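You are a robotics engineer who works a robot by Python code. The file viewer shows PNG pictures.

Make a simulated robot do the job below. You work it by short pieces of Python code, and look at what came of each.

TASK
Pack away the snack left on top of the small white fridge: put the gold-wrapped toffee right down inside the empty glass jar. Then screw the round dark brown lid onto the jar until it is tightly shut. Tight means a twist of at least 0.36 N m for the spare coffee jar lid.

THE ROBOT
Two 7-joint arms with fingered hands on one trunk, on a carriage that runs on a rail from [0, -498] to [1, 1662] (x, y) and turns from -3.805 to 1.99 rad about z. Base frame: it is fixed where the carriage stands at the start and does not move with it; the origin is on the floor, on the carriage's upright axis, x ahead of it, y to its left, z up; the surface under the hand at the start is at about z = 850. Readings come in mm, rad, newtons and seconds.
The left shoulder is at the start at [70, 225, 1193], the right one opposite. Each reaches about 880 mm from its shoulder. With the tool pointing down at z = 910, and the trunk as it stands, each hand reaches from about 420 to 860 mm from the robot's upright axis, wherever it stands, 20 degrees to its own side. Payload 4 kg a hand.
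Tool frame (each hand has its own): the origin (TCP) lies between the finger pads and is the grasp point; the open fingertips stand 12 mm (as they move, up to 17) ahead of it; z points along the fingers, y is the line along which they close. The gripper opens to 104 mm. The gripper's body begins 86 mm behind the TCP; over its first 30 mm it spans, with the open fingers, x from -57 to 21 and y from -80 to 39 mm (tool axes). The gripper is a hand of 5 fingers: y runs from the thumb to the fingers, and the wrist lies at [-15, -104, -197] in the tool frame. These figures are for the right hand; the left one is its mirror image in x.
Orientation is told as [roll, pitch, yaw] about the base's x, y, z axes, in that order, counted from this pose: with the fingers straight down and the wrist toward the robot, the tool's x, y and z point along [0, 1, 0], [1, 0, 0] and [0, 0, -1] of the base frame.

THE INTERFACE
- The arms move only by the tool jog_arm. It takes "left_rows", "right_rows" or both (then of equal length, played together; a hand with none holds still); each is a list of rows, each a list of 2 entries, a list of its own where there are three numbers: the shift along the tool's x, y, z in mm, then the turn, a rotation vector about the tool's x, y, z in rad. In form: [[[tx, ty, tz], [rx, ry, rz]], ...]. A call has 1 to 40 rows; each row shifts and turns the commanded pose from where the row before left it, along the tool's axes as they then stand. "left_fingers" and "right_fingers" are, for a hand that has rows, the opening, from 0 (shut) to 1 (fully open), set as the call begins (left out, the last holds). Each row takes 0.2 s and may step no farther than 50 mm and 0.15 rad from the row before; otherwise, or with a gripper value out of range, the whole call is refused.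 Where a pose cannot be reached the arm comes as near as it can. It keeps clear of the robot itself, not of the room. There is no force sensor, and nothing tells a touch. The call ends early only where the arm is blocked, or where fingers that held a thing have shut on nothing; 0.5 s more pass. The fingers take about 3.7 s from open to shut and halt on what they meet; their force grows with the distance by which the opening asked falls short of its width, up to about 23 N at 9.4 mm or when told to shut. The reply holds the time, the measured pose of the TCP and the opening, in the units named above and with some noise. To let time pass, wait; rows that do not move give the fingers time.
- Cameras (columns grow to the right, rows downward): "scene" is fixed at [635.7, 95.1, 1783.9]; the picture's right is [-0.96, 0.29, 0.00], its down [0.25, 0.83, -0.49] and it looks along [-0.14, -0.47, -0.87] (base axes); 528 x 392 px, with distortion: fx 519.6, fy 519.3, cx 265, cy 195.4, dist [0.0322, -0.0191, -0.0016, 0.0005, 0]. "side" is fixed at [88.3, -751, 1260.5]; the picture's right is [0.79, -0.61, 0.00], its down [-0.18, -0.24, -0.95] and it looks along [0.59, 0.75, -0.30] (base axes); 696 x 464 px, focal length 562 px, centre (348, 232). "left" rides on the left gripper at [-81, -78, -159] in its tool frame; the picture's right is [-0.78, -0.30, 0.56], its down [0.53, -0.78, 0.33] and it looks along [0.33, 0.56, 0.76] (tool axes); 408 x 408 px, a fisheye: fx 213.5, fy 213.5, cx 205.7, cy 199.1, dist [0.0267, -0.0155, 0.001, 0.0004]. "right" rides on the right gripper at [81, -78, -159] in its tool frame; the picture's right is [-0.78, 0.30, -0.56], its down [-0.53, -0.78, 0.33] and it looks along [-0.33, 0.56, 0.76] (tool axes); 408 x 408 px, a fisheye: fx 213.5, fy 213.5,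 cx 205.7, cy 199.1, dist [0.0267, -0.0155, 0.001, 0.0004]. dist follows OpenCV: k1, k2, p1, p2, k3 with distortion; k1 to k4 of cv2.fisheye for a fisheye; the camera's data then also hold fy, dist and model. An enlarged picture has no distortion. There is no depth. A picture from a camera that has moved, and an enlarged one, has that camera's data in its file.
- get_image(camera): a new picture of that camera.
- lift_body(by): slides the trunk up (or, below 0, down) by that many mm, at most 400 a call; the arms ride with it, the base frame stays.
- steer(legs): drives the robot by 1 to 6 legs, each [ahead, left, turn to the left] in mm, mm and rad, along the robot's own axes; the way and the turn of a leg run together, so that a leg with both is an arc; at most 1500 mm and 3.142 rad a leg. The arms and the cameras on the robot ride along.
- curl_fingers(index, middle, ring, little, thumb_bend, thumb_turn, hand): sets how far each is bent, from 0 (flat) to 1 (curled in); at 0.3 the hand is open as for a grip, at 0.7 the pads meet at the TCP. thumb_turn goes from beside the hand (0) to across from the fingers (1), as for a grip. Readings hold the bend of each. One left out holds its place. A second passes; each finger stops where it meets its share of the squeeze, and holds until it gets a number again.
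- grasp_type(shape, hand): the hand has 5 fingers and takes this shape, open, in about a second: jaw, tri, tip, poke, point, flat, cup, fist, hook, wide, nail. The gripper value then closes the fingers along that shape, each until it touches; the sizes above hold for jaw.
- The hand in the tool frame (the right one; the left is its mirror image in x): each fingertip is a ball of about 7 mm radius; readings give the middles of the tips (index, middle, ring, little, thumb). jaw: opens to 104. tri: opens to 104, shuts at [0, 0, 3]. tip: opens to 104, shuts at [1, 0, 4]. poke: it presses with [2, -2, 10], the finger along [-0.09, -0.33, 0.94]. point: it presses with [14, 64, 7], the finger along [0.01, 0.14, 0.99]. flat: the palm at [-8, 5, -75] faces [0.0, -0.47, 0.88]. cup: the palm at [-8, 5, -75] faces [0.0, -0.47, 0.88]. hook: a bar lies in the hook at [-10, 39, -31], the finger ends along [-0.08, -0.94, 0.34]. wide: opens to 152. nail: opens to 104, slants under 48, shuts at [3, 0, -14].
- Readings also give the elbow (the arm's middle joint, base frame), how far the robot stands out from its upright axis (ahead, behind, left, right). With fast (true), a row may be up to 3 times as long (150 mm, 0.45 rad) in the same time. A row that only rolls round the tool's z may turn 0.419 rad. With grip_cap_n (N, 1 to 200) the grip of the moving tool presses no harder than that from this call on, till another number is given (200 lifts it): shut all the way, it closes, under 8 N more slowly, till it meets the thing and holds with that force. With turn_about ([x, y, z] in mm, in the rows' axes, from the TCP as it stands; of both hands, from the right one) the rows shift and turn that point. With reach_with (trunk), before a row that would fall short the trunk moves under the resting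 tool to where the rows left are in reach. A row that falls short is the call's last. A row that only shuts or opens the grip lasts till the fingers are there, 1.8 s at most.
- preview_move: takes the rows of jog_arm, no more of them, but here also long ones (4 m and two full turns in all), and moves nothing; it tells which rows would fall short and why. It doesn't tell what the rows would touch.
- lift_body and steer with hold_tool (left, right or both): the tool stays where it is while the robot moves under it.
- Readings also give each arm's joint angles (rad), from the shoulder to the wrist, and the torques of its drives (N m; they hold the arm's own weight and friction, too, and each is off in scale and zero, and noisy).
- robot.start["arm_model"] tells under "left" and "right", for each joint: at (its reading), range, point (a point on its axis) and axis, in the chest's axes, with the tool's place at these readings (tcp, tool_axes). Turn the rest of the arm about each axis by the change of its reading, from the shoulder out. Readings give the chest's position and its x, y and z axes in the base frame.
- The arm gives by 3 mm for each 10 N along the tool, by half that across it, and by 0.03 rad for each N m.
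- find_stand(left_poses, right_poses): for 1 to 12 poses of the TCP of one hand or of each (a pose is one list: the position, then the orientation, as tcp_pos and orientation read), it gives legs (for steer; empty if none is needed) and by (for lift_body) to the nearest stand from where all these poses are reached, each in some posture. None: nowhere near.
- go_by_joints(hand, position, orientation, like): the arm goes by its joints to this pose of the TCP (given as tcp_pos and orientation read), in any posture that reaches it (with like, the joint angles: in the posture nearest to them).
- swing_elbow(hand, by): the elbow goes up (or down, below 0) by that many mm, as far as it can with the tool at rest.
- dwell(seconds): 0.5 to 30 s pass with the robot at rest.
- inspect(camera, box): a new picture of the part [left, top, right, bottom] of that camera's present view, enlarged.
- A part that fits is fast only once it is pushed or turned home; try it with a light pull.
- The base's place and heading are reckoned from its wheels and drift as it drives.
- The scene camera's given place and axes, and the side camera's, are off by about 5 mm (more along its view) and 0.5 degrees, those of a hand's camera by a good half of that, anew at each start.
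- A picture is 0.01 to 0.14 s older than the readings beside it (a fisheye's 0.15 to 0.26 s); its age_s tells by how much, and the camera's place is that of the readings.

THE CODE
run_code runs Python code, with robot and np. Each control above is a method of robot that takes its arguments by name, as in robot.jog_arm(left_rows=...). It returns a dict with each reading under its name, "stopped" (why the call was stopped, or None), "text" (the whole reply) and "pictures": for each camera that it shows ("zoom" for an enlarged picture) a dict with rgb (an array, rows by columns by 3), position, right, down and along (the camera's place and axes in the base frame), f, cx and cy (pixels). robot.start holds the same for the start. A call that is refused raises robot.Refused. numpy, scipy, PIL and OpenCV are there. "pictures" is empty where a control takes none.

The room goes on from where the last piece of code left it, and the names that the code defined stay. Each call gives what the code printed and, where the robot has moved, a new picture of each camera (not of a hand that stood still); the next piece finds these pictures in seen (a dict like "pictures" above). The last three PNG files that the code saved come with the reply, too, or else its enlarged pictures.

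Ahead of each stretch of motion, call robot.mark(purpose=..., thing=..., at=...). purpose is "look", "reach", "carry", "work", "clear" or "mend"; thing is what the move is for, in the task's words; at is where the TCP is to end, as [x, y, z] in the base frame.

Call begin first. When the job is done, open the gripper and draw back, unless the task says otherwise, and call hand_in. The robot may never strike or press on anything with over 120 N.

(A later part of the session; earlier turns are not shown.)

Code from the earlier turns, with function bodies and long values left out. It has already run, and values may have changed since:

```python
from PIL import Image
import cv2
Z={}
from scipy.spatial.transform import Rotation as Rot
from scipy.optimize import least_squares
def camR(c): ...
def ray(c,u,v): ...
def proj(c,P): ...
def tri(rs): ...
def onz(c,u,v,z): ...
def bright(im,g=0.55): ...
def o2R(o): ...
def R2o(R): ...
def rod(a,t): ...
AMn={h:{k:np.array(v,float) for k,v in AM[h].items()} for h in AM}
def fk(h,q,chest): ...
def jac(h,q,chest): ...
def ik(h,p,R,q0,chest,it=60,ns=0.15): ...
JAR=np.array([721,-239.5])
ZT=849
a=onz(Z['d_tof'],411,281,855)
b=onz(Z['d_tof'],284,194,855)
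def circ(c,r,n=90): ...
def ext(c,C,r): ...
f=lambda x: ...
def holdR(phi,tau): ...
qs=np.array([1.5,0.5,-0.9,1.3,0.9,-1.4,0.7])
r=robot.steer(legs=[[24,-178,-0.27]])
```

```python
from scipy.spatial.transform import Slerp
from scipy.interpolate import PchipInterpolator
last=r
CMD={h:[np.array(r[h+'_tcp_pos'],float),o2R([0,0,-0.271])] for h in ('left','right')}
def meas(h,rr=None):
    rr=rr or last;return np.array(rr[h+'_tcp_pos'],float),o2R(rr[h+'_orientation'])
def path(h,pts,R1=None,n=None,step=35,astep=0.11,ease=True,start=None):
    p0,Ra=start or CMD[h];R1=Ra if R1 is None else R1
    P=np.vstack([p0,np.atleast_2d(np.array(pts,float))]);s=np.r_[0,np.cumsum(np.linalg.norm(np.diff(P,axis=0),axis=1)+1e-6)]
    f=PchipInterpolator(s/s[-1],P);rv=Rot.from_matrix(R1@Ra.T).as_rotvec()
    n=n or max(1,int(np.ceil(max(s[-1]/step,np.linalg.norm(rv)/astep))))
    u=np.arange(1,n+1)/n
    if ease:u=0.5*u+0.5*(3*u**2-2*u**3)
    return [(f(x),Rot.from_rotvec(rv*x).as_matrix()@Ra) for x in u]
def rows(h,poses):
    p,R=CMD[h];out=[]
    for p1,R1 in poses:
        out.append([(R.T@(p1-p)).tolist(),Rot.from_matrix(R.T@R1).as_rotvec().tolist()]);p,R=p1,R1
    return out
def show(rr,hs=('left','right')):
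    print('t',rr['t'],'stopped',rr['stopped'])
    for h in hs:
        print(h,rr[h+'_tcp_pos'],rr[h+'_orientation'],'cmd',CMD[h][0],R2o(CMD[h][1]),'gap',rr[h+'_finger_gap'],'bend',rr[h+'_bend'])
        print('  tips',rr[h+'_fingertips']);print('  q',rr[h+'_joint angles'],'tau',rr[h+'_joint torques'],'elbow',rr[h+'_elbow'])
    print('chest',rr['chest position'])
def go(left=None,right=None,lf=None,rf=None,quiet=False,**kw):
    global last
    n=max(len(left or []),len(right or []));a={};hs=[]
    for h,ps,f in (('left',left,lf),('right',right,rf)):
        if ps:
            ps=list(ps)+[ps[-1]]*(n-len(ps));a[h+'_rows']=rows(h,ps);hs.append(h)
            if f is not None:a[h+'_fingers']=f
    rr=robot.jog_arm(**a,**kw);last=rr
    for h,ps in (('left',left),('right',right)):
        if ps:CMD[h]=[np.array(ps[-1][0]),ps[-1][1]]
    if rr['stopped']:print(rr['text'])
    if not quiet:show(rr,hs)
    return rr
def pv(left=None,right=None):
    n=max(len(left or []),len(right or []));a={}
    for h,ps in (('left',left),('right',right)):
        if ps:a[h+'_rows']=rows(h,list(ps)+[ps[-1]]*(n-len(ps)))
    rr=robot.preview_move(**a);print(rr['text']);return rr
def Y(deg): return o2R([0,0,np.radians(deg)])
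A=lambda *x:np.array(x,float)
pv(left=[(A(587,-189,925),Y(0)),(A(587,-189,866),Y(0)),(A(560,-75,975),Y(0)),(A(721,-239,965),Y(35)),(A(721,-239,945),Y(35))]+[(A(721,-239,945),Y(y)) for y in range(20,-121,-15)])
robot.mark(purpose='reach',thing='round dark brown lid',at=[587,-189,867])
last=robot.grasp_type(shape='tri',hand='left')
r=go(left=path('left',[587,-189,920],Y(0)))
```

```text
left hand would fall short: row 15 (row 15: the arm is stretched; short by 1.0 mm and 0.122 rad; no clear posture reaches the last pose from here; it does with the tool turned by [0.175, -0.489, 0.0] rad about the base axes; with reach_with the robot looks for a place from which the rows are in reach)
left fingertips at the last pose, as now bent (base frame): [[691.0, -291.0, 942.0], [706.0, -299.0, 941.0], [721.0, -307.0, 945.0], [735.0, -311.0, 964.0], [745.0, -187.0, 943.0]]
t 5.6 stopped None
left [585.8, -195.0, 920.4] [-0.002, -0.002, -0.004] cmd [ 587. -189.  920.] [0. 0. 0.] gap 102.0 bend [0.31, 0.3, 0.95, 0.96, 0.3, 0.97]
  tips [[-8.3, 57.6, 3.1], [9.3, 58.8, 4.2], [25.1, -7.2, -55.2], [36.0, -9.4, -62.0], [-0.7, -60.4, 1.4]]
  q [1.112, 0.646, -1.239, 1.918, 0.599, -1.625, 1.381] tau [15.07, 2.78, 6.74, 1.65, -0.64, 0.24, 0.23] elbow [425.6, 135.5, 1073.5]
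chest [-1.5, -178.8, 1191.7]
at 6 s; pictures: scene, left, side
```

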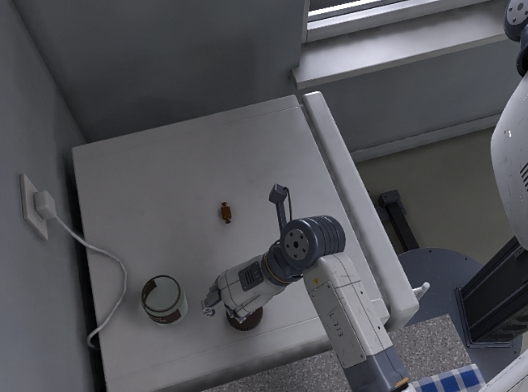

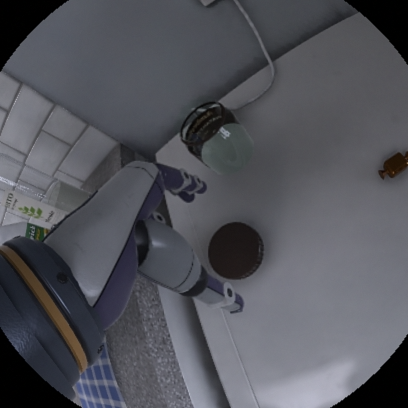

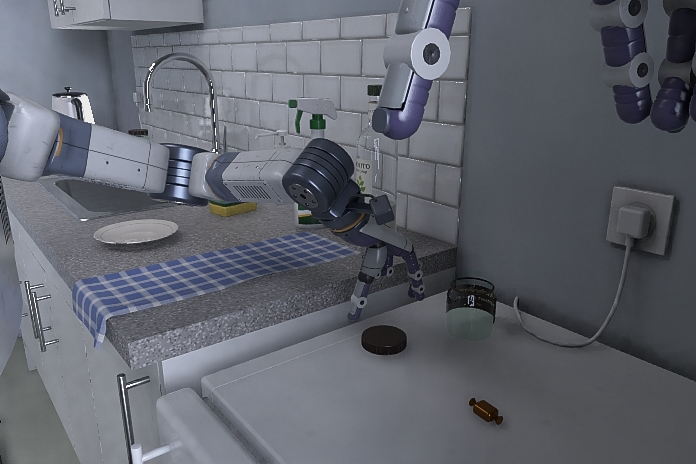

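```python
print(r['text'])
rr=robot.inspect(camera='left',box=[191,205,281,295]);Z['l2_lid']=rr['pictures']['zoom'];print(rr.keys(),rr['text'])
Z['l2_jar']=robot.inspect(camera='left',box=[170,92,260,182])['pictures']['zoom']
Z['d2']=robot.inspect(camera='side',box=[320,265,460,360])['pictures']['zoom']
for k,P in [('l2_jar',[721,-239.5,925.5]),('l2_lid',[589,-188,863])]: print(k,proj(Z[k],P),Z[k]['position'],Z[k]['along'])
p,R=meas('left');print(proj(Z['d2'],p+np.array(r['left_fingertips'])@R.T))
r2=r
```

```text
t: 5.6
left_tcp_pos: [585.8, -195.0, 920.4]
left_orientation: [-0.002, -0.002, -0.004]
left_finger_gap: 102.0
left_shape: tri
left_bend: [0.31, 0.3, 0.95, 0.96, 0.3, 0.97]
left_fingertips: [[-8.3, 57.6, 3.1], [9.3, 58.8, 4.2], [25.1, -7.2, -55.2], [36.0, -9.4, -62.0], [-0.7, -60.4, 1.4]]
left_joint angles: [1.112, 0.646, -1.239, 1.918, 0.599, -1.625, 1.381]
left_joint torques: [15.07, 2.78, 6.74, 1.65, -0.64, 0.24, 0.23]
left_elbow: [425.6, 135.5, 1073.5]
right_tcp_pos: [281.6, -617.4, 1240.4]
right_orientation: [0.001, -0.001, -0.27]
right_finger_gap: 103.5
right_shape: jaw
right_bend: [0.3, 0.3, 0.3, 0.3, 0.3, 0.97]
right_fingertips: [[5.7, 57.6, 2.5], [-10.1, 58.6, 4.7], [-28.2, 59.5, 0.4], [-42.9, 56.8, -19.3], [0.9, -58.7, 1.8]]
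right_joint angles: [0.344, 1.934, 0.339, 2.138, 1.874, -1.401, 0.656]
right_joint torques: [4.25, 9.94, 4.97, -4.09, -0.4, 0.63, -0.07]
right_elbow: [-100.4, -710.7, 1318.5]
left joints allow a turn about the tool's z of: [4.014, -1.745]
trunk travel left (down, up): [-688.0, 252.0]
robot x, y, heading: [-0.8, -177.2, -0.271]
stands out: [642.0, 671.0, 2020.0, 619.0]
chest position: [-1.5, -178.8, 1191.7]
chest axes: [[0.9637, -0.2671, 0.0], [0.2671, 0.9637, -0.0001], [0.0, 0.0, 1.0]]
dict_keys(['stopped', 'text', '4.04 times; it has an f, cx and cy of its own', 'pictures']) 4.04 times; it has an f, cx and cy of its own
l2_jar [[140.615 150.258]] [ 507.1 -275.4 1079.3] [ 0.559  0.331 -0.76 ]
l2_lid [[168.038 177.811]] [ 507.1 -275.4 1079.3] [ 0.559  0.331 -0.76 ]
[[477.612 155.174]
 [440.519 139.259]
 [246.253  -7.959]
 [217.269 -38.009]
 [157.953 245.794]]
at 6 s; pictures: 020_zoom.png, 021_zoom.png, 022_zoom.png
```

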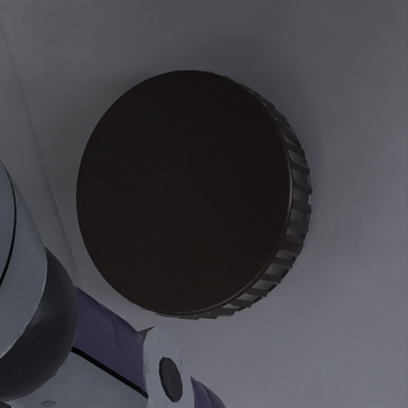

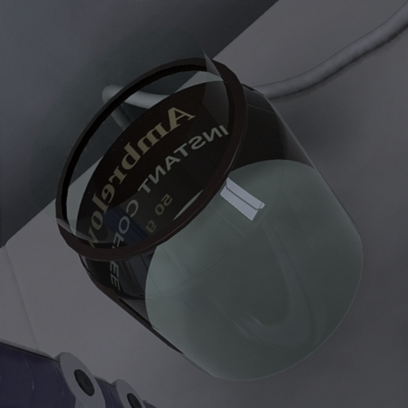

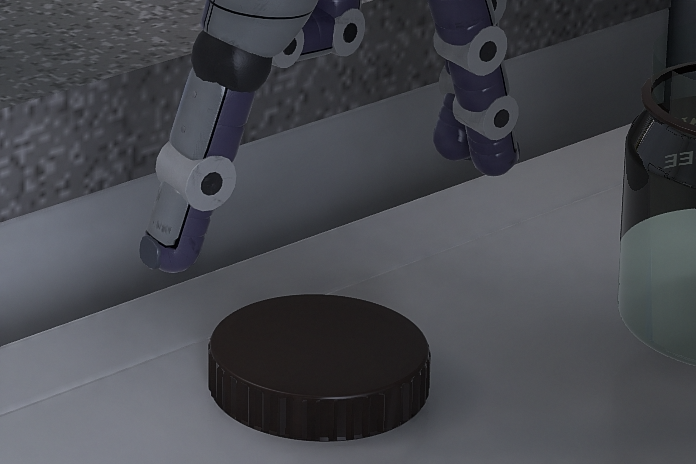

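```python
def zoom(cam,box): return robot.inspect(camera=cam,box=[int(b) for b in box])['pictures']['zoom']
def tipsW(h,rr=None):
    rr=rr or last;p,R=meas(h,rr);return p+np.array(rr[h+'_fingertips'])@R.T
def ball(c,P,r=7):
    d=P-c['position'];d/=np.linalg.norm(d);a=np.cross(d,[0.1,0.2,1]);a/=np.linalg.norm(a);b=np.cross(d,a);t=np.linspace(0,2*np.pi,40)
    return P+r*(np.outer(np.cos(t),a)+np.outer(np.sin(t),b))
def draw(c,name,curves=(),s=2,g=0.6,grid=False):
    im=cv2.resize(bright(c['rgb'],g),None,fx=s,fy=s,interpolation=cv2.INTER_CUBIC)
    for C in curves:
        p=(proj(c,C)+0.5)*s-0.5
        for q in p: cv2.circle(im,(int(round(q[0])),int(round(q[1]))),1,(255,40,40),-1)
    if name:Image.fromarray(im).save(name)
    return im
T=tipsW('left')
Z['l2_f']=zoom('left',[158,156,218,216]);Z['l2_t']=zoom('left',[195,268,255,328]);Z['s2']=zoom('scene',[185,280,273,345])
Image.fromarray(np.hstack([draw(Z['l2_f'],None,[ball(Z['l2_f'],T[i]) for i in (0,1)]),draw(Z['l2_t'],None,[ball(Z['l2_t'],T[4])])])).save('a.png')
draw(Z['s2'],'b.png',[ball(Z['s2'],T[i]) for i in (0,1,4)]);draw(Z['d2'],'c.png',[ball(Z['d2'],T[i]) for i in (0,1,4)]);
for k in ['l2_lid','l2_jar','l2_f','l2_t']:print(Z[k]['position'],camR(Z[k]).ravel()*1000,Z[k]['f'])
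```

```text
[ 507.1 -275.4 1079.3] [-298.6 -774.9 -557.1 -773.5  538.4 -334.4  559.   331.1 -760.2] 861.7
[ 507.1 -275.4 1079.3] [-298.6 -774.9 -557.1 -773.5  538.4 -334.4  559.   331.1 -760.2] 855.2
[ 507.1 -275.4 1079.3] [-298.6 -774.9 -557.1 -773.5  538.4 -334.4  559.   331.1 -760.2] 1414.0
[ 507.1 -275.4 1079.3] [-298.6 -774.9 -557.1 -773.5  538.4 -334.4  559.   331.1 -760.2] 1123.2
at 6 s; pictures: a.png, b.png, c.png
```

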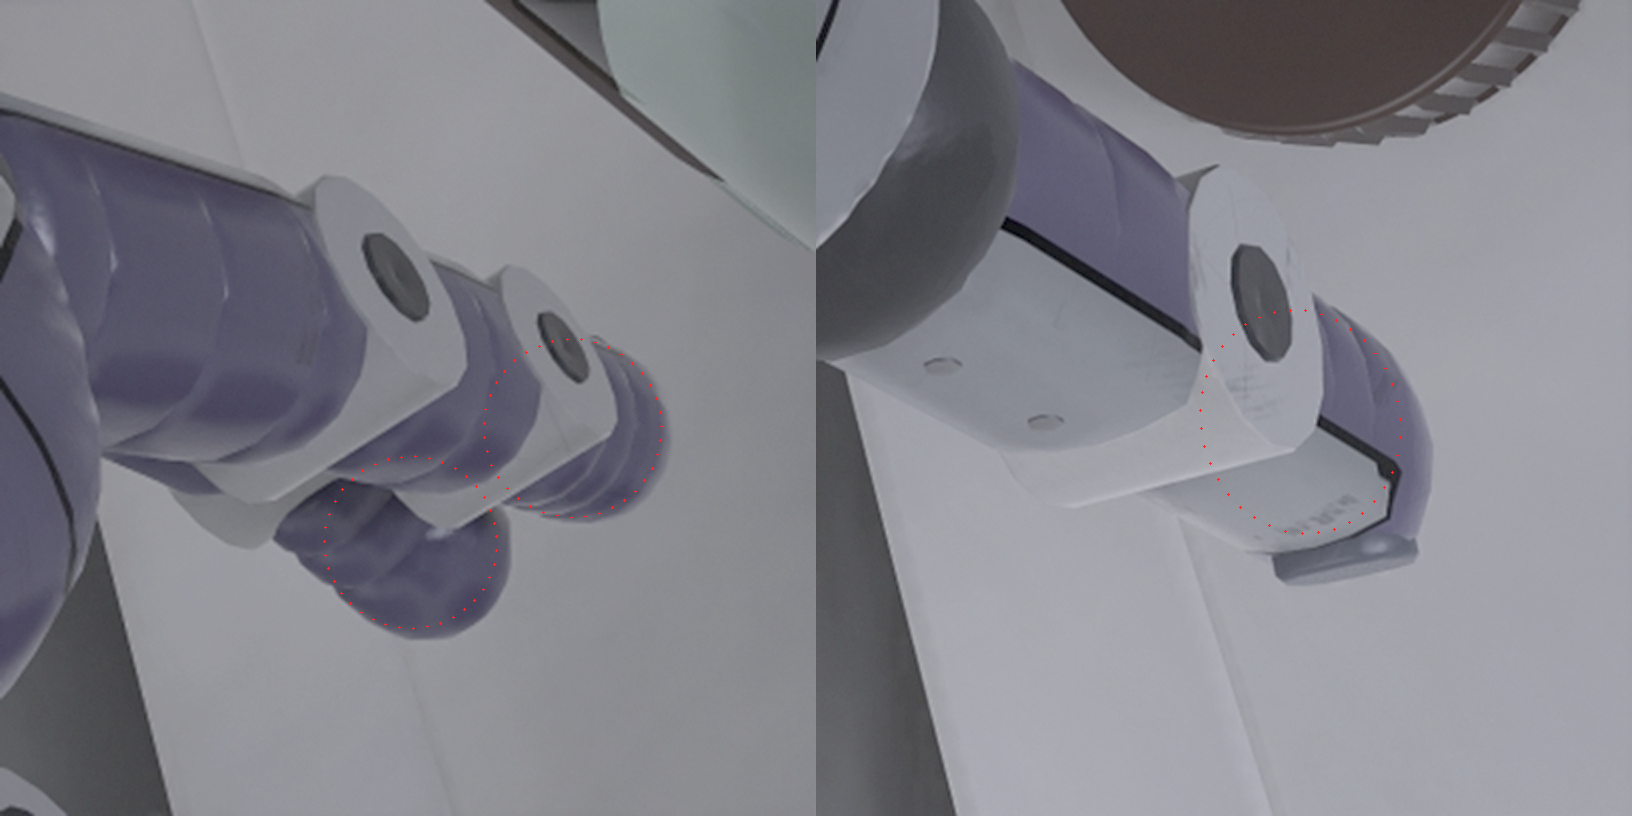

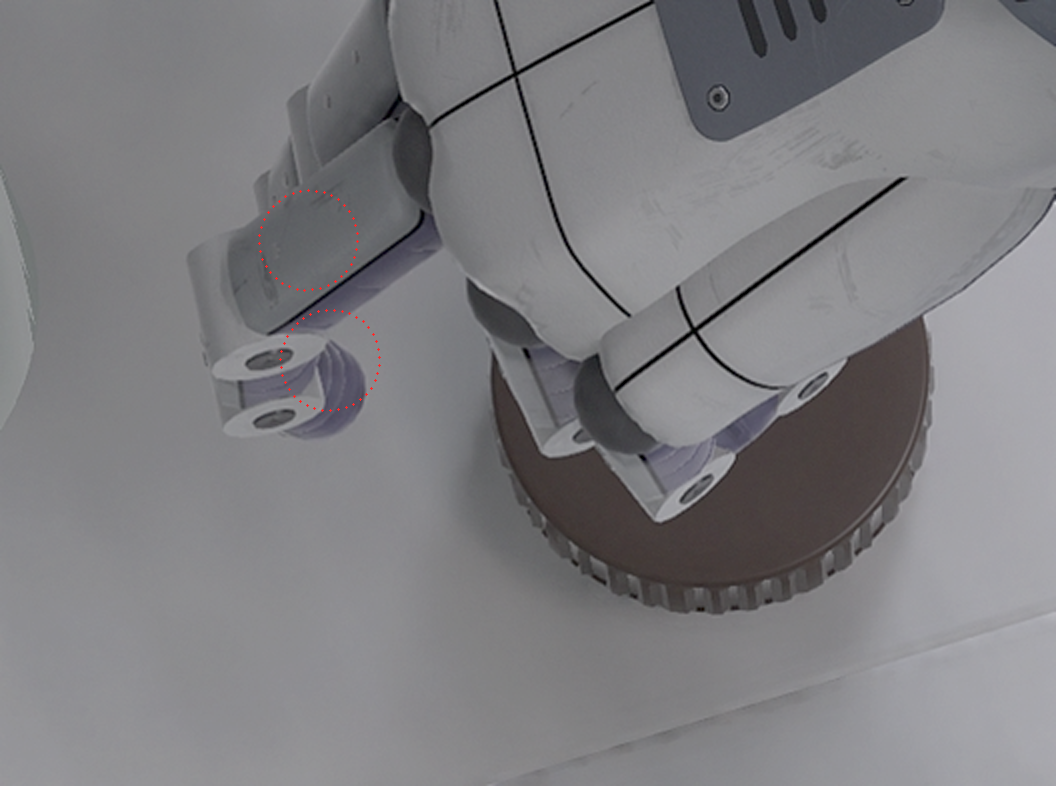

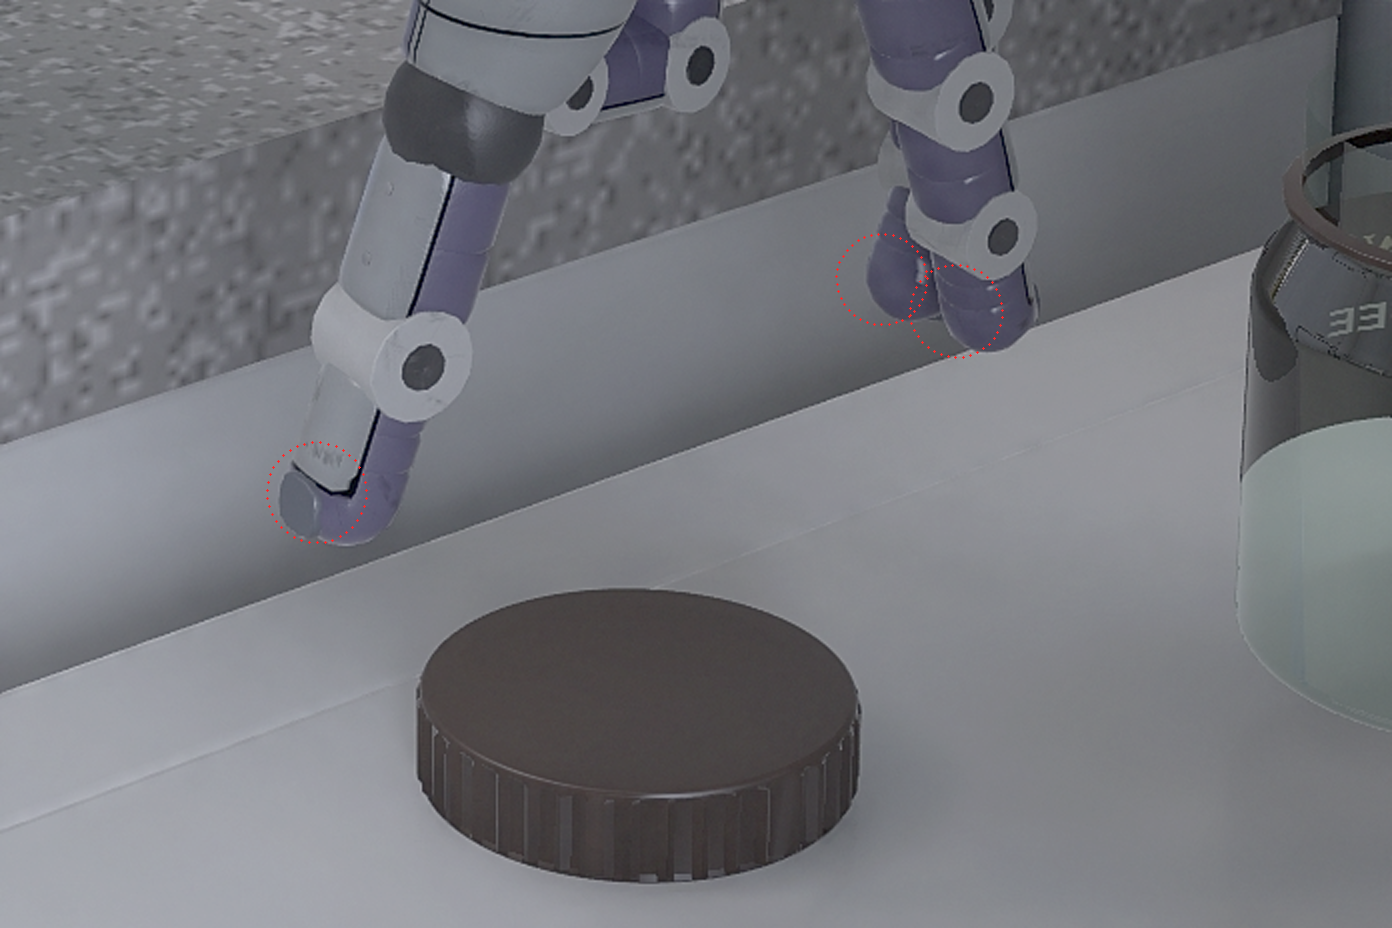

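```python
CAMS=['scene','side','left','right']
def camof(k): return {'s':'scene','d':'side','l':'left','r':'right'}[k[0]]
def corr(c,d,extra=None):
    R=camR(c).T;c2=dict(c);c2['position']=np.array(c['position'],float)+R@d[:3];R2=R@Rot.from_rotvec(d[3:6]/1000).as_matrix()
    if extra is not None:
        c2['position']=c2['position']+extra[:3];R2=Rot.from_rotvec(extra[3:6]/1000).as_matrix()@R2
    c2['right'],c2['down'],c2['along']=R2.T;return c2
def pin(c,P):
    X=(np.atleast_2d(P)-c['position'])@camR(c).T;return X[:,:2]/X[:,2:]*c['f']+[c['cx'],c['cy']]
def ext(c,C,r):
    p=pin(c,circ(C,r,181));return np.r_[p.min(0),p.max(0)]
N=np.nan
OBS=[('l2_lid','lt',[77,70,293,315]),('l2_lid','lb',[N,N,311,319]),('l1_lid','lt',[118,110.5,240.5,244]),('l1_lid','lb',[N,N,246.5,N]),
('d_lid','lt',[244.5,163,453.5,264]),('d_lid','lb',[N,N,N,303]),('s_lid','lt',[180,105,350.5,272]),('s_lid','lb',[N,N,N,281.5]),('r0','lt',[86.5,165.5,170.5,232]),('l0','lt',[253,269.5,367.5,344]),
('l2_jar','rg',[55,57,246,261]),('l1_jar','rg',[N,106,241,257]),('d_jar','rg',[242,80.5,449.5,160.5]),('s_jar','rg',[162,92.5,341,266]),('r0','rg',[237,75.5,303,136.5]),('l0','rg',[205,102.5,314,170.5]),
('s_tof','tf',[263.5,197]),('d_tof','tf',[347,237]),('r0','tf',[313,335]),('l1_tof','tf',[170.5,183])]
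FIX=[]
for k,i,d,sg in [('l2_f',0,(4,2),.8),('l2_f',1,(6,5),.8),('l2_t',4,(13,12),1.5),('s2',1,(-7,14),1),('d2',0,(16,-2.5),.8),('d2',1,(15.5,-2),.8),('d2',4,(17,1),1.2)]:
    FIX.append((k,T[i].copy(),pin(Z[k],T[i])[0]+d,sg))
def solveBA():
    shots=sorted({k[:2] for k,_,_ in OBS if k[0] in 'lr'})
    def unpack(x):
        D={c:x[6*i:6*i+6] for i,c in enumerate(CAMS)};g=x[24:37];E={s:x[37+6*i:43+6*i] for i,s in enumerate(shots)};return D,g,E
    def f(x):
        D,g,E=unpack(x);lx,ly,zt,lh,lr,jx,jy,jh,jr,tx,ty,th,tube=g;out=[]
        for k,kind,v in OBS:
            c=corr(Z[k],D[camof(k)],E.get(k[:2]));v=np.array(v,float)
            if kind=='lt':e=ext(c,[lx,ly,zt+lh],lr)-v
            if kind=='lb':e=ext(c,[lx,ly,zt],lr)-v
            if kind=='rg':
                es=np.array([ext(c,[jx,jy,zt+jh+tube*np.sin(a)],jr-tube+tube*np.cos(a)) for a in (-1.2,-.6,0,.6,1.2)]);e=np.r_[es[:,:2].min(0),es[:,2:].max(0)]-v
            if kind=='tf':e=pin(c,A(tx,ty,zt+th))[0]-v
            out+=list(e[~np.isnan(e)]/1.0)
        for k,P,uv,sg in FIX:
            c=corr(Z[k],D[camof(k)]);out+=list((pin(c,P)[0]-uv)*((P-c['position'])@c['along'])/c['f']/sg)
        for c in CAMS: out+=list(D[c]/(A(4,4,7,7,7,7) if c in('scene','side') else A(2,2,3,4,4,4)))
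        for s in shots: out+=list(E[s]/(A(3,3,.7,1.5,1.5,4) if s[1]=='0' else A(.5,.5,.5,1.2,1.2,1.2)))
        out+=[(th-6.5)/1,(tube-1.3)/.5]
        return np.array(out)
    x0=np.r_[np.zeros(24),587,-188,850,14,33.5,720,-239,76,33.5,570,-394,6.5,1.3,np.zeros(6*len(shots))]
    s=least_squares(f,x0);D,g,E=unpack(s.x);sd=np.sqrt(np.diag(np.linalg.inv(s.jac.T@s.jac)))
    print('cost',s.cost,len(s.fun));print('lx ly zt lh lr jx jy jh jr tx ty th tube\n',g,'\n',sd[24:37]);print(D,E);print(s.fun.round(1))
    return D,g
D,g=solveBA()
```

```text
cost 18.965620615286614 124
lx ly zt lh lr jx jy jh jr tx ty th tube
 [ 587.393 -188.156  849.851   13.671   33.201  718.652 -238.904   77.397   33.277  567.736 -394.974    7.086    0.671] 
 [0.627 0.613 0.775 0.39  0.124 0.692 0.607 0.625 0.136 0.843 0.798 0.584 0.312]
{'scene': array([ 0.155, -2.521, -1.266,  1.473,  2.385,  1.909]), 'side': array([-0.747, -0.097, -0.268, -1.302, -5.5  , -2.585]), 'left': array([-1.095, -0.099, -0.007,  4.453, -0.016,  0.096]), 'right': array([-0.779,  0.206,  2.958, -0.565, -0.315, -1.776])} {'l0': array([-0.938,  2.08 , -0.04 ,  0.369,  0.247, -0.307]), 'l1': array([ 0.113, -0.443, -0.113, -1.272, -0.346, -0.497]), 'l2': array([ 0.096,  0.297,  0.438,  0.812, -0.28 ,  0.13 ]), 'r0': array([ 0.766,  0.124, -0.184, -0.128,  0.169,  1.142])}
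[-1.2 -0.2  0.1  1.2  0.5 -0.9 -0.4 -0.9  0.6 -0.  -0.3  0.4  1.5 -0.6 -0.7 -0.3  0.7  0.7 -0.2 -0.3 -0.3  1.5 -0.5 -0.2  0.1 -0.9 -0.1  0.6  0.3
 -0.2  0.8  0.1 -1.   0.   0.6 -0.  -0.4 -1.2  0.1  0.9 -0.9  0.3  0.3 -0.5 -1.5  0.2 -0.  -0.   0.5  0.8 -0.3 -0.8  0.1  0.2  0.1  0.1 -0.1  0.3
 -0.1  0.1  0.6  1.   0.2  0.4 -0.5 -0.5  0.2 -0.1  0.3  0.1  0.5 -0.2 -0.1 -1.   0.  -0.6 -0.2  0.2  0.3  0.3 -0.2 -0.  -0.  -0.2 -0.8 -0.4 -0.5
 -0.  -0.   1.1 -0.   0.  -0.4  0.1  1.  -0.1 -0.1 -0.4 -0.3  0.7 -0.1  0.2  0.2 -0.1  0.2 -0.9 -0.2 -1.1 -0.3 -0.4  0.2  0.6  0.9  0.7 -0.2  0.1
  0.3  0.  -0.3 -0.1  0.1  0.3  0.6 -1.3]
at 6 s; pictures: none, as the robot has not moved
```

```python
CMD['left']=[A(585.5,-194.6,920.4),o2R([-0.001,-0.002,-0.004])]
r=go(left=path('left',[[587.3,-188.8,890],[587.4,-188.2,868]],Y(0),n=5),lf=0.82)
Z['d3']=zoom('side',[320,285,460,380]);Z['l3']=zoom('left',[150,175,290,315])
T=tipsW('left')
cd=corr(Z['d3'],D['side']);cl=corr(Z['l3'],D['left'])
draw(cd,'a.png',[ball(cd,T[i]) for i in (0,1,4)]);draw(cl,'b.png',[ball(cl,T[i]) for i in (0,1,4)]+[circ([587.4,-188.2,863.5],33.2)]);
```

```text
t 7.0 stopped None
left [587.7, -186.5, 868.4] [0.0, 0.0, 0.002] cmd [ 587.4 -188.2  868. ] [0. 0. 0.] gap 85.0 bend [0.37, 0.37, 0.95, 0.96, 0.37, 0.98]
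  tips [[-8.5, 49.4, 3.6], [9.1, 50.6, 3.8], [25.7, -7.1, -56.1], [36.2, -7.9, -62.4], [0.3, -50.2, 2.9]]
  q [1.021, 0.661, -1.274, 1.874, 0.51, -1.529, 1.4] tau [14.63, 3.29, 6.42, 2.62, -0.71, 0.22, 0.3] elbow [414.4, 141.7, 1049.1]
chest [-1.5, -178.9, 1191.7]
at 7 s; pictures: scene, left, side, a.png, b.png
```

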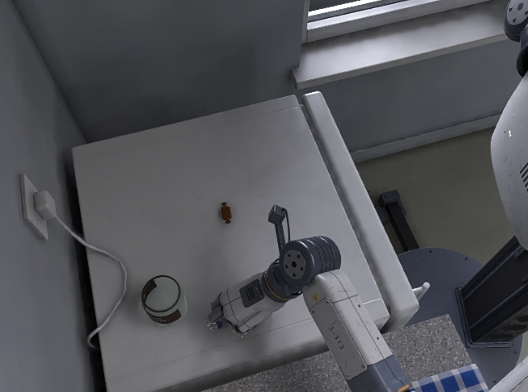

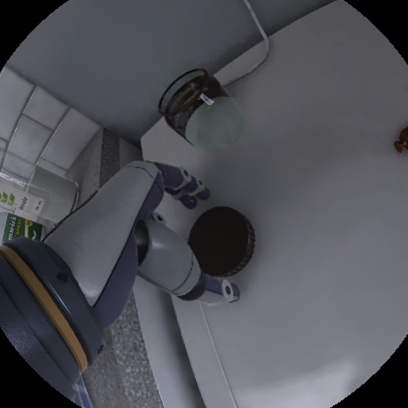

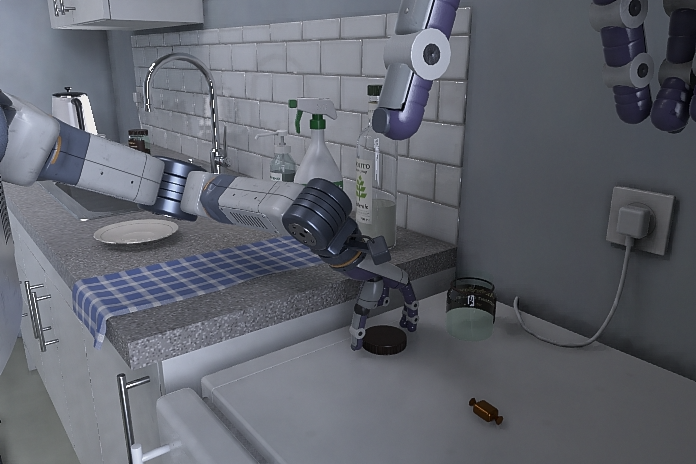

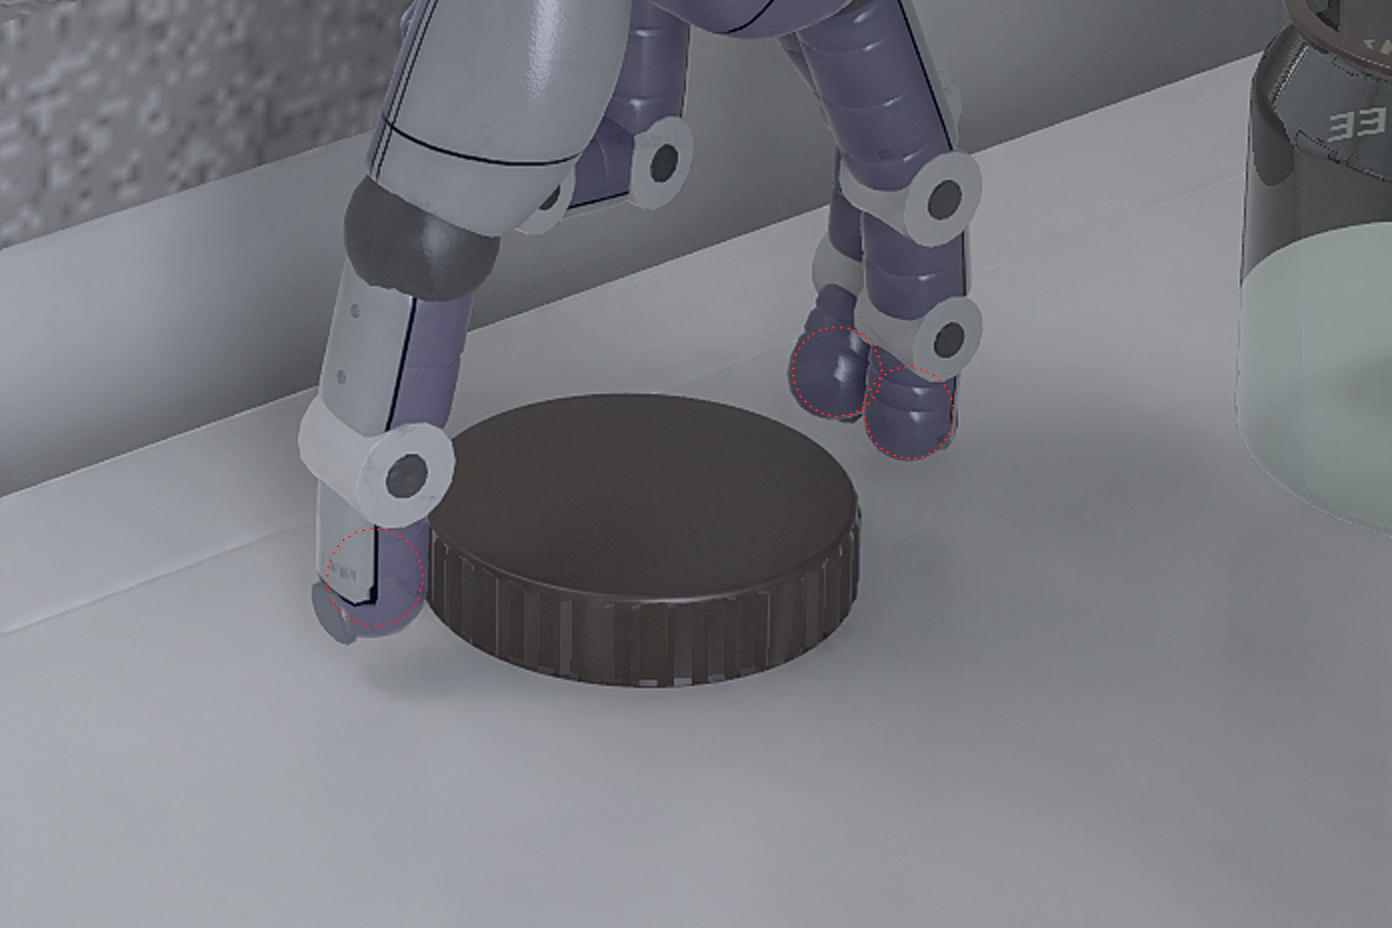

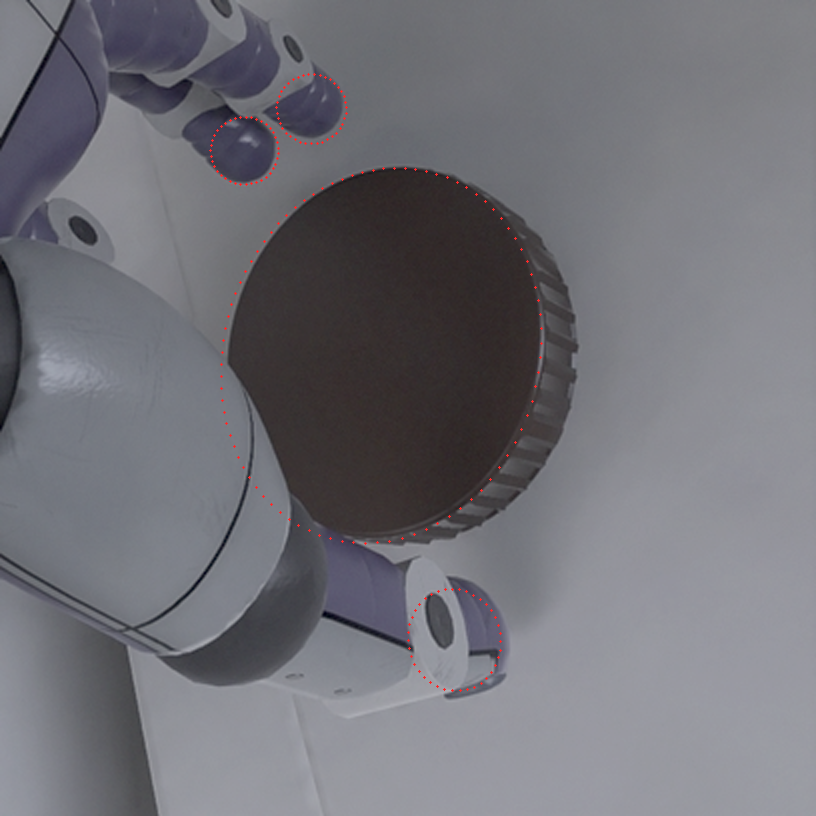

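```python
CMD['left'][0]=A(587.6,-186.7,868.3)
r=go(left=path('left',[587.4,-188.5,863.2],n=1))
r=go(left=[tuple(CMD['left'])],lf=0.0)
Z['d4']=zoom('side',[320,285,460,380]);Z['l4']=zoom('left',[150,175,290,315])
T=tipsW('left')
cd=corr(Z['d4'],D['side']);cl=corr(Z['l4'],D['left'])
draw(cd,'a.png',[ball(cd,T[i]) for i in (0,1,4)]);draw(cl,'b.png',[ball(cl,T[i]) for i in (0,1,4)]+[circ([587.4,-188.2,863.5],33.2)]);
```

```text
t 7.6 stopped None
left [587.6, -186.3, 862.2] [0.0, 0.0, 0.004] cmd [ 587.4 -188.5  863.2] [0. 0. 0.] gap 85.0 bend [0.37, 0.37, 0.95, 0.96, 0.37, 0.98]
  tips [[-8.5, 49.4, 3.6], [9.1, 50.6, 3.8], [25.7, -7.1, -56.1], [36.2, -7.9, -62.4], [0.3, -50.2, 2.9]]
  q [1.011, 0.658, -1.278, 1.869, 0.497, -1.522, 1.405] tau [14.85, 3.43, 6.31, 2.71, -0.69, 0.14, 0.32] elbow [412.4, 142.0, 1048.6]
chest [-1.5, -178.8, 1191.7]
t 9.6 stopped None
left [587.7, -186.4, 862.1] [0.0, 0.0, 0.004] cmd [ 587.4 -188.5  863.2] [0. 0. 0.] gap 55.2 bend [0.48, 0.49, 0.99, 1.0, 0.5, 0.99]
  tips [[-8.0, 35.8, 4.1], [9.8, 35.2, 4.6], [25.3, -6.6, -60.9], [35.7, -6.9, -67.2], [-0.5, -38.2, 3.3]]
  q [1.011, 0.656, -1.278, 1.869, 0.497, -1.522, 1.405] tau [14.55, 2.69, 6.48, 2.01, -0.69, 0.18, 0.3] elbow [412.4, 142.0, 1048.6]
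chest [-1.5, -178.8, 1191.7]
at 10 s; pictures: scene, left, side, a.png, b.png
```

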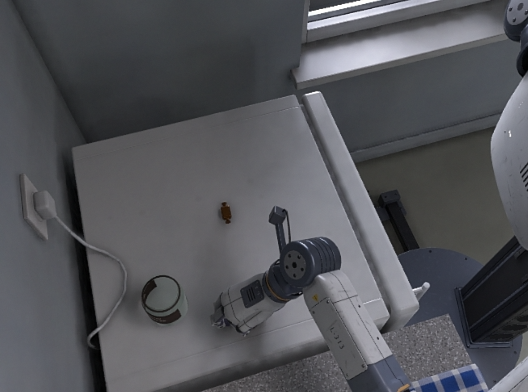

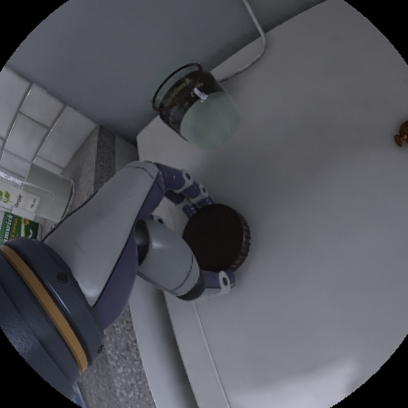

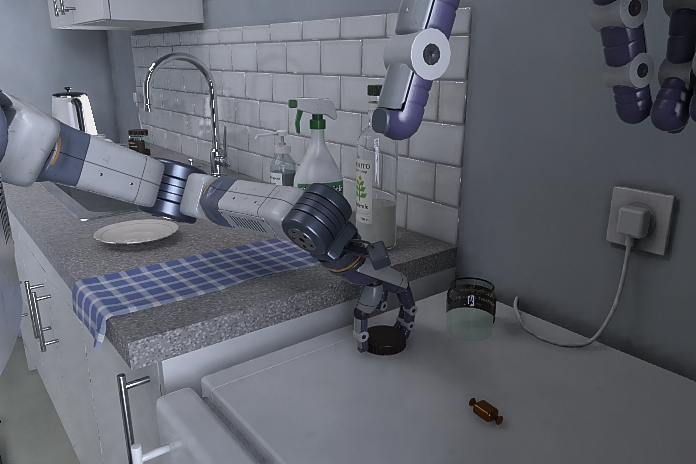

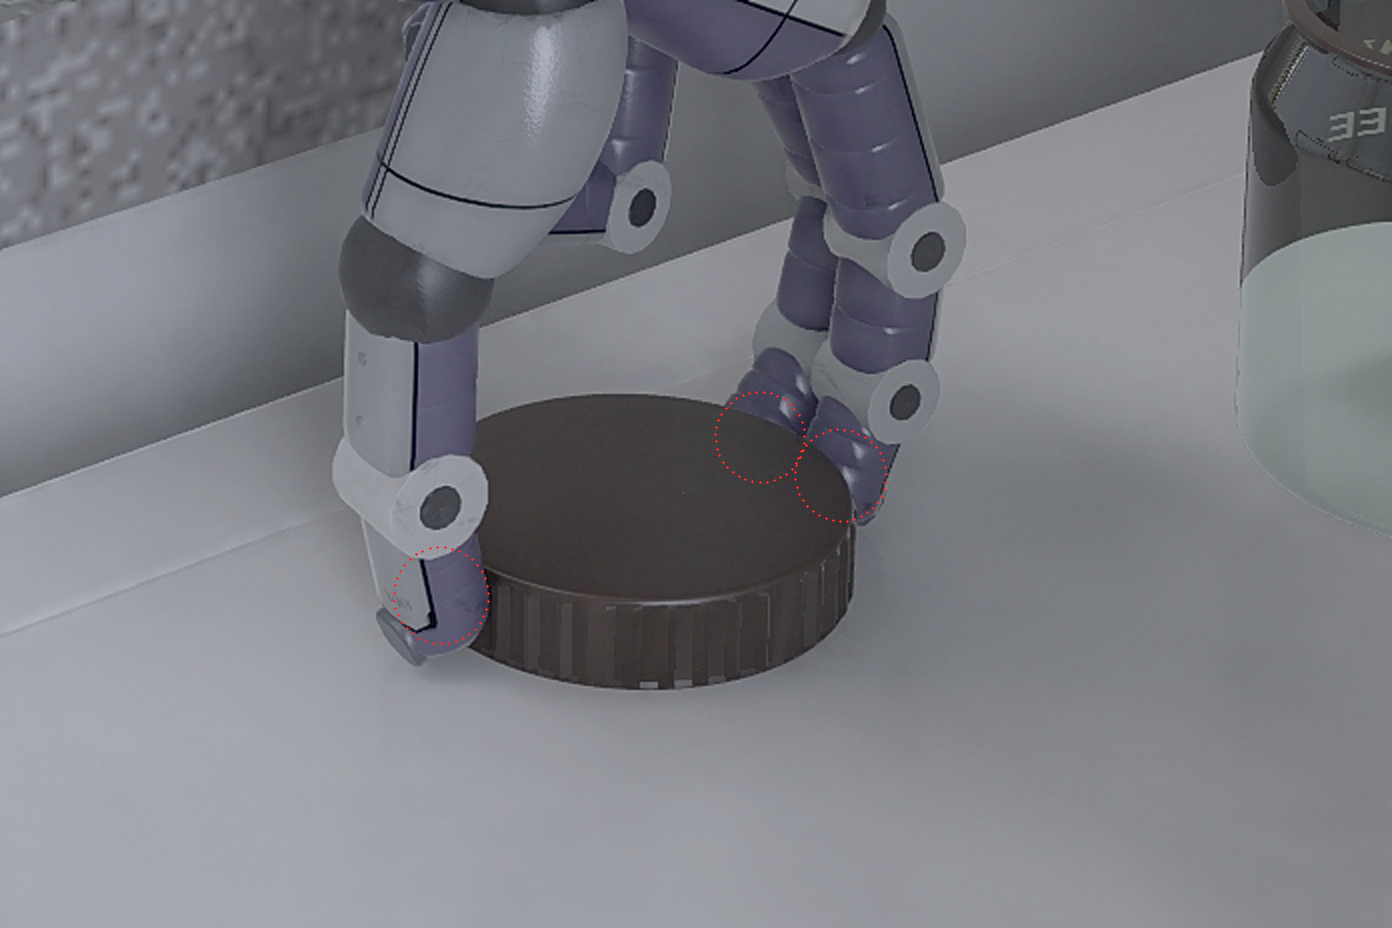

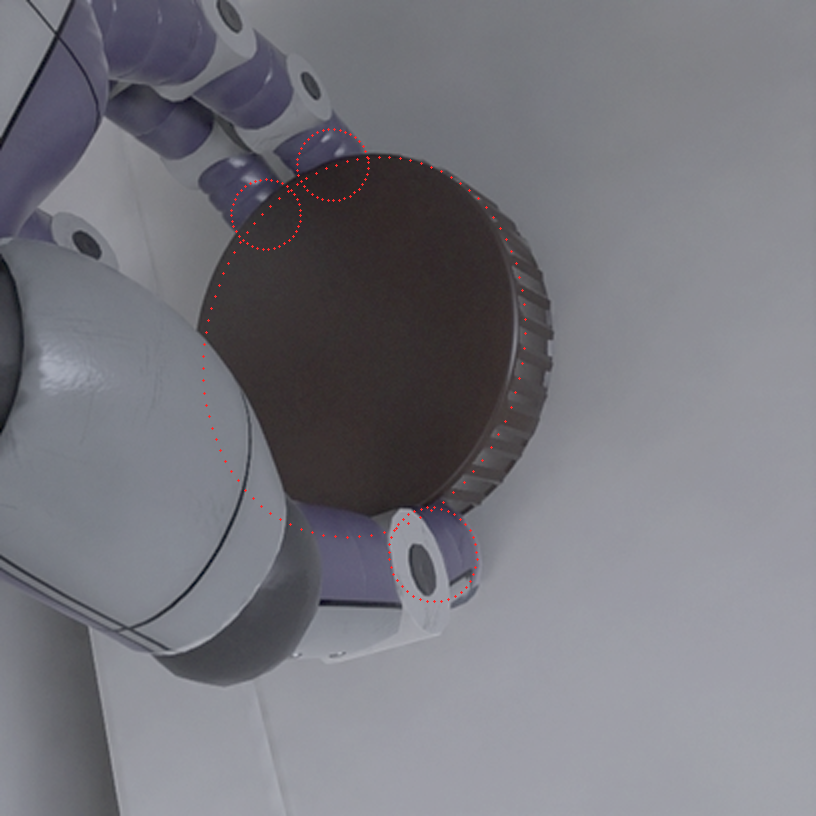

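```python
r4=r
robot.mark(purpose='carry',thing='round dark brown lid',at=[565,-85,975])
r=go(left=path('left',[[587,-186,895],[581,-160,945],[565,-85,975]],Y(0),step=28))
Z['l5']=zoom('left',[150,175,290,315]);draw(Z['l5'],'a.png')
CMD['right']=[A(281.3,-617.2,1240.2),o2R([0.001,-0.001,-0.270])]
pv(right=[(A(568,-395,925),Y(-5)),(A(568,-395,863),Y(-5)),(A(719,-239,965),Y(10)),(A(719,-239,935),Y(10)),(A(719,-239,965),Y(10)),(A(680,-330,930),holdR(65,18)),(A(719,-239,898),holdR(65,18))]);
```

```text
t 11.5 stopped None
left [566.4, -83.8, 974.2] [0.0, 0.003, 0.006] cmd [565. -85. 975.] [0. 0. 0.] gap 54.3 bend [0.48, 0.49, 1.0, 1.0, 0.5, 1.0]
  tips [[-8.9, 34.5, 4.0], [8.2, 34.0, 4.5], [25.0, -5.0, -65.7], [37.0, -5.3, -71.6], [0.9, -37.4, 2.9]]
  q [1.129, 0.995, -1.121, 2.162, 0.785, -1.606, 1.3] tau [12.82, 4.14, 6.89, -0.12, -0.54, 0.1, 0.23] elbow [378.7, 237.0, 1115.7]
chest [-1.5, -178.8, 1192.2]
right hand would fall short: row 1, 2, 3, 4, 5, 6, 7 (row 1: joint 1, 2 at its end (1 is at the shoulder); short by 75.0 mm and 0.017 rad; another posture of the arm reaches the last pose; with reach_with the robot looks for a place from which the rows are in reach)
right fingertips at the last pose, as now bent (base frame): [[773.0, -259.0, 903.0], [772.0, -264.0, 886.0], [768.0, -272.0, 871.0], [757.0, -292.0, 863.0], [666.0, -212.0, 897.0]]
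at 12 s; pictures: scene, left, side, a.png
```

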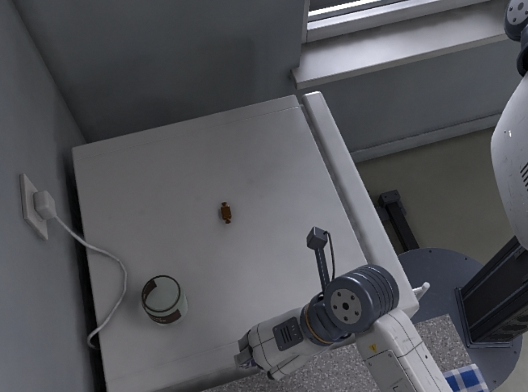

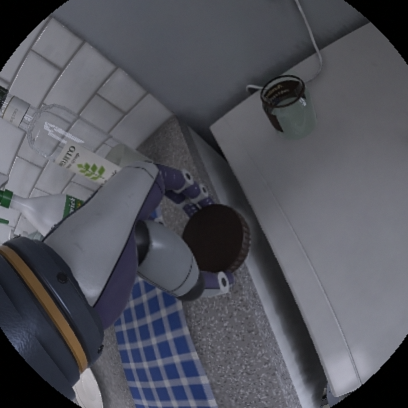

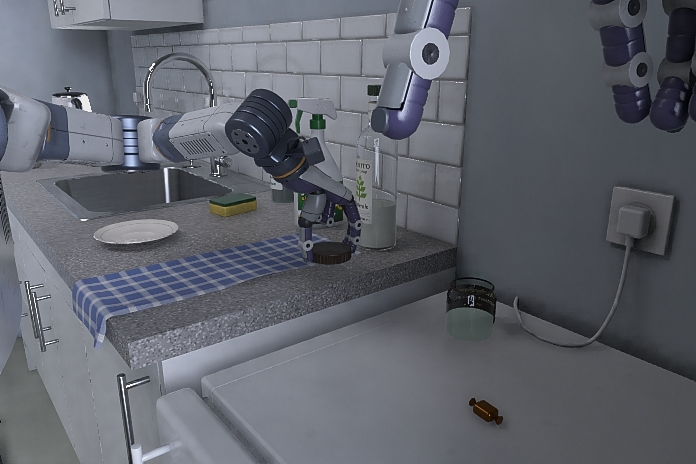

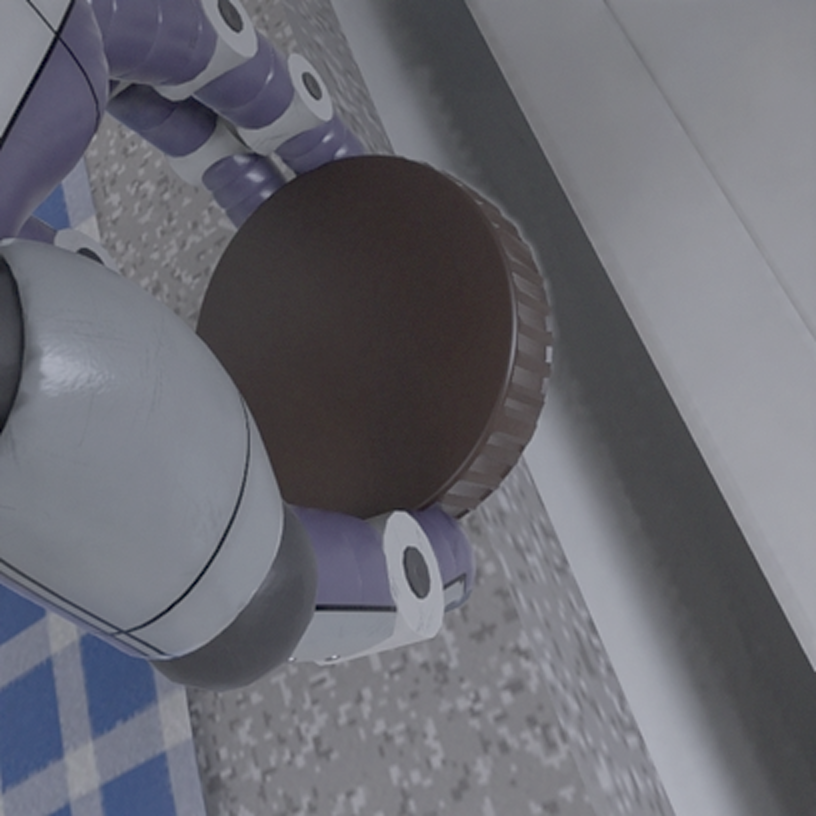

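```python
CH=[-1.5,-178.8,1192,-0.2704]
q1,e,mg,P=ik('right',A(568,-395,935),Y(-5),qs,CH);print(q1,e,mg,P[3])
q0=np.array(last['right_joint angles'])
for s in np.linspace(0,1,11):
    p,R,P,_=fk('right',q0+(q1-q0)*s,CH);print(round(s,1),p.round(),R[:,2],'elbow',P[3].round(),'wrist',P[5].round())
```

```text
[ 1.236  0.508 -1.312  1.721  0.757 -1.336  1.003] 3.1319366741802505e-13 0.6706660545817142 [ 246.803 -635.265 1096.245]
0.0 [ 280. -617. 1240.] [ 0.     0.002 -1.   ] elbow [-102. -712. 1317.] wrist [ 175. -604. 1437.]
0.1 [ 296. -653. 1211.] [ 0.045  0.108 -0.993] elbow [ -97. -730. 1270.] wrist [ 184. -651. 1404.]
0.2 [ 318. -675. 1172.] [ 0.071  0.199 -0.977] elbow [ -81. -742. 1225.] wrist [ 202. -685. 1364.]
0.3 [ 347. -681. 1129.] [ 0.077  0.273 -0.959] elbow [ -55. -749. 1182.] wrist [ 231. -702. 1320.]
0.4 [ 381. -671. 1085.] [ 0.064  0.325 -0.944] elbow [ -21. -751. 1146.] wrist [ 268. -702. 1276.]
0.5 [ 418. -646. 1044.] [ 0.036  0.351 -0.936] elbow [  19. -746. 1116.] wrist [ 310. -684. 1236.]
0.6 [ 456. -607. 1009.] [ 0.001  0.347 -0.938] elbow [  65. -735. 1095.] wrist [ 354. -649. 1203.]
0.7 [ 491. -559.  980.] [-0.032  0.308 -0.951] elbow [ 112. -719. 1082.] wrist [ 394. -599. 1178.]
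0.8 [ 522. -505.  958.] [-0.051  0.236 -0.971] elbow [ 160. -696. 1079.] wrist [ 427. -539. 1159.]
0.9 [ 547. -449.  944.] [-0.044  0.13  -0.99 ] elbow [ 205. -668. 1084.] wrist [ 451. -471. 1144.]
1.0 [ 568. -395.  935.] [-0.  0. -1.] elbow [ 247. -635. 1096.] wrist [ 463. -401. 1132.]
at 12 s; pictures: none, as the robot has not moved
```

```python
robot.mark(purpose='reach',thing='gold-wrapped toffee',at=[568,-395,863])
last=robot.grasp_type(shape='tip',hand='right')
last=r=robot.go_by_joints(hand='right',position=[568,-395,935],orientation=[0,0,float(np.radians(-5))],like=q1.tolist())
CMD['right']=[A(568,-395,935),Y(-5)]
show(r)
T=tipsW('right')
```

```text
t 15.7 stopped None
left [566.0, -83.5, 974.2] [0.002, 0.005, 0.006] cmd [565. -85. 975.] [0. 0. 0.] gap 54.3 bend [0.48, 0.49, 1.0, 1.0, 0.49, 1.0]
  tips [[-8.9, 34.5, 4.0], [8.2, 34.0, 4.5], [25.3, -4.3, -64.6], [37.0, -5.3, -71.6], [0.9, -37.4, 2.9]]
  q [1.129, 0.995, -1.119, 2.162, 0.787, -1.609, 1.3] tau [12.11, 4.53, 6.95, 0.59, -0.6, 0.29, 0.25] elbow [378.7, 237.0, 1115.7]
right [567.3, -396.2, 935.1] [0.001, -0.001, -0.088] cmd [ 568. -395.  935.] [ 0.     0.    -0.087] gap 103.9 bend [0.3, 0.93, 0.95, 0.96, 0.3, 0.97]
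  tips [[-0.4, 57.8, 1.8], [-9.4, -3.6, -47.0], [-25.4, -8.1, -55.3], [-36.8, -8.2, -61.7], [-0.9, -59.5, 1.4]]
  q [1.203, 0.506, -1.274, 1.728, 0.735, -1.354, 0.986] tau [17.27, -0.36, 7.01, 1.66, -0.42, 0.44, -0.12] elbow [247.6, -632.5, 1087.7]
chest [-1.5, -178.6, 1191.9]
at 16 s; pictures: scene, right, side
```

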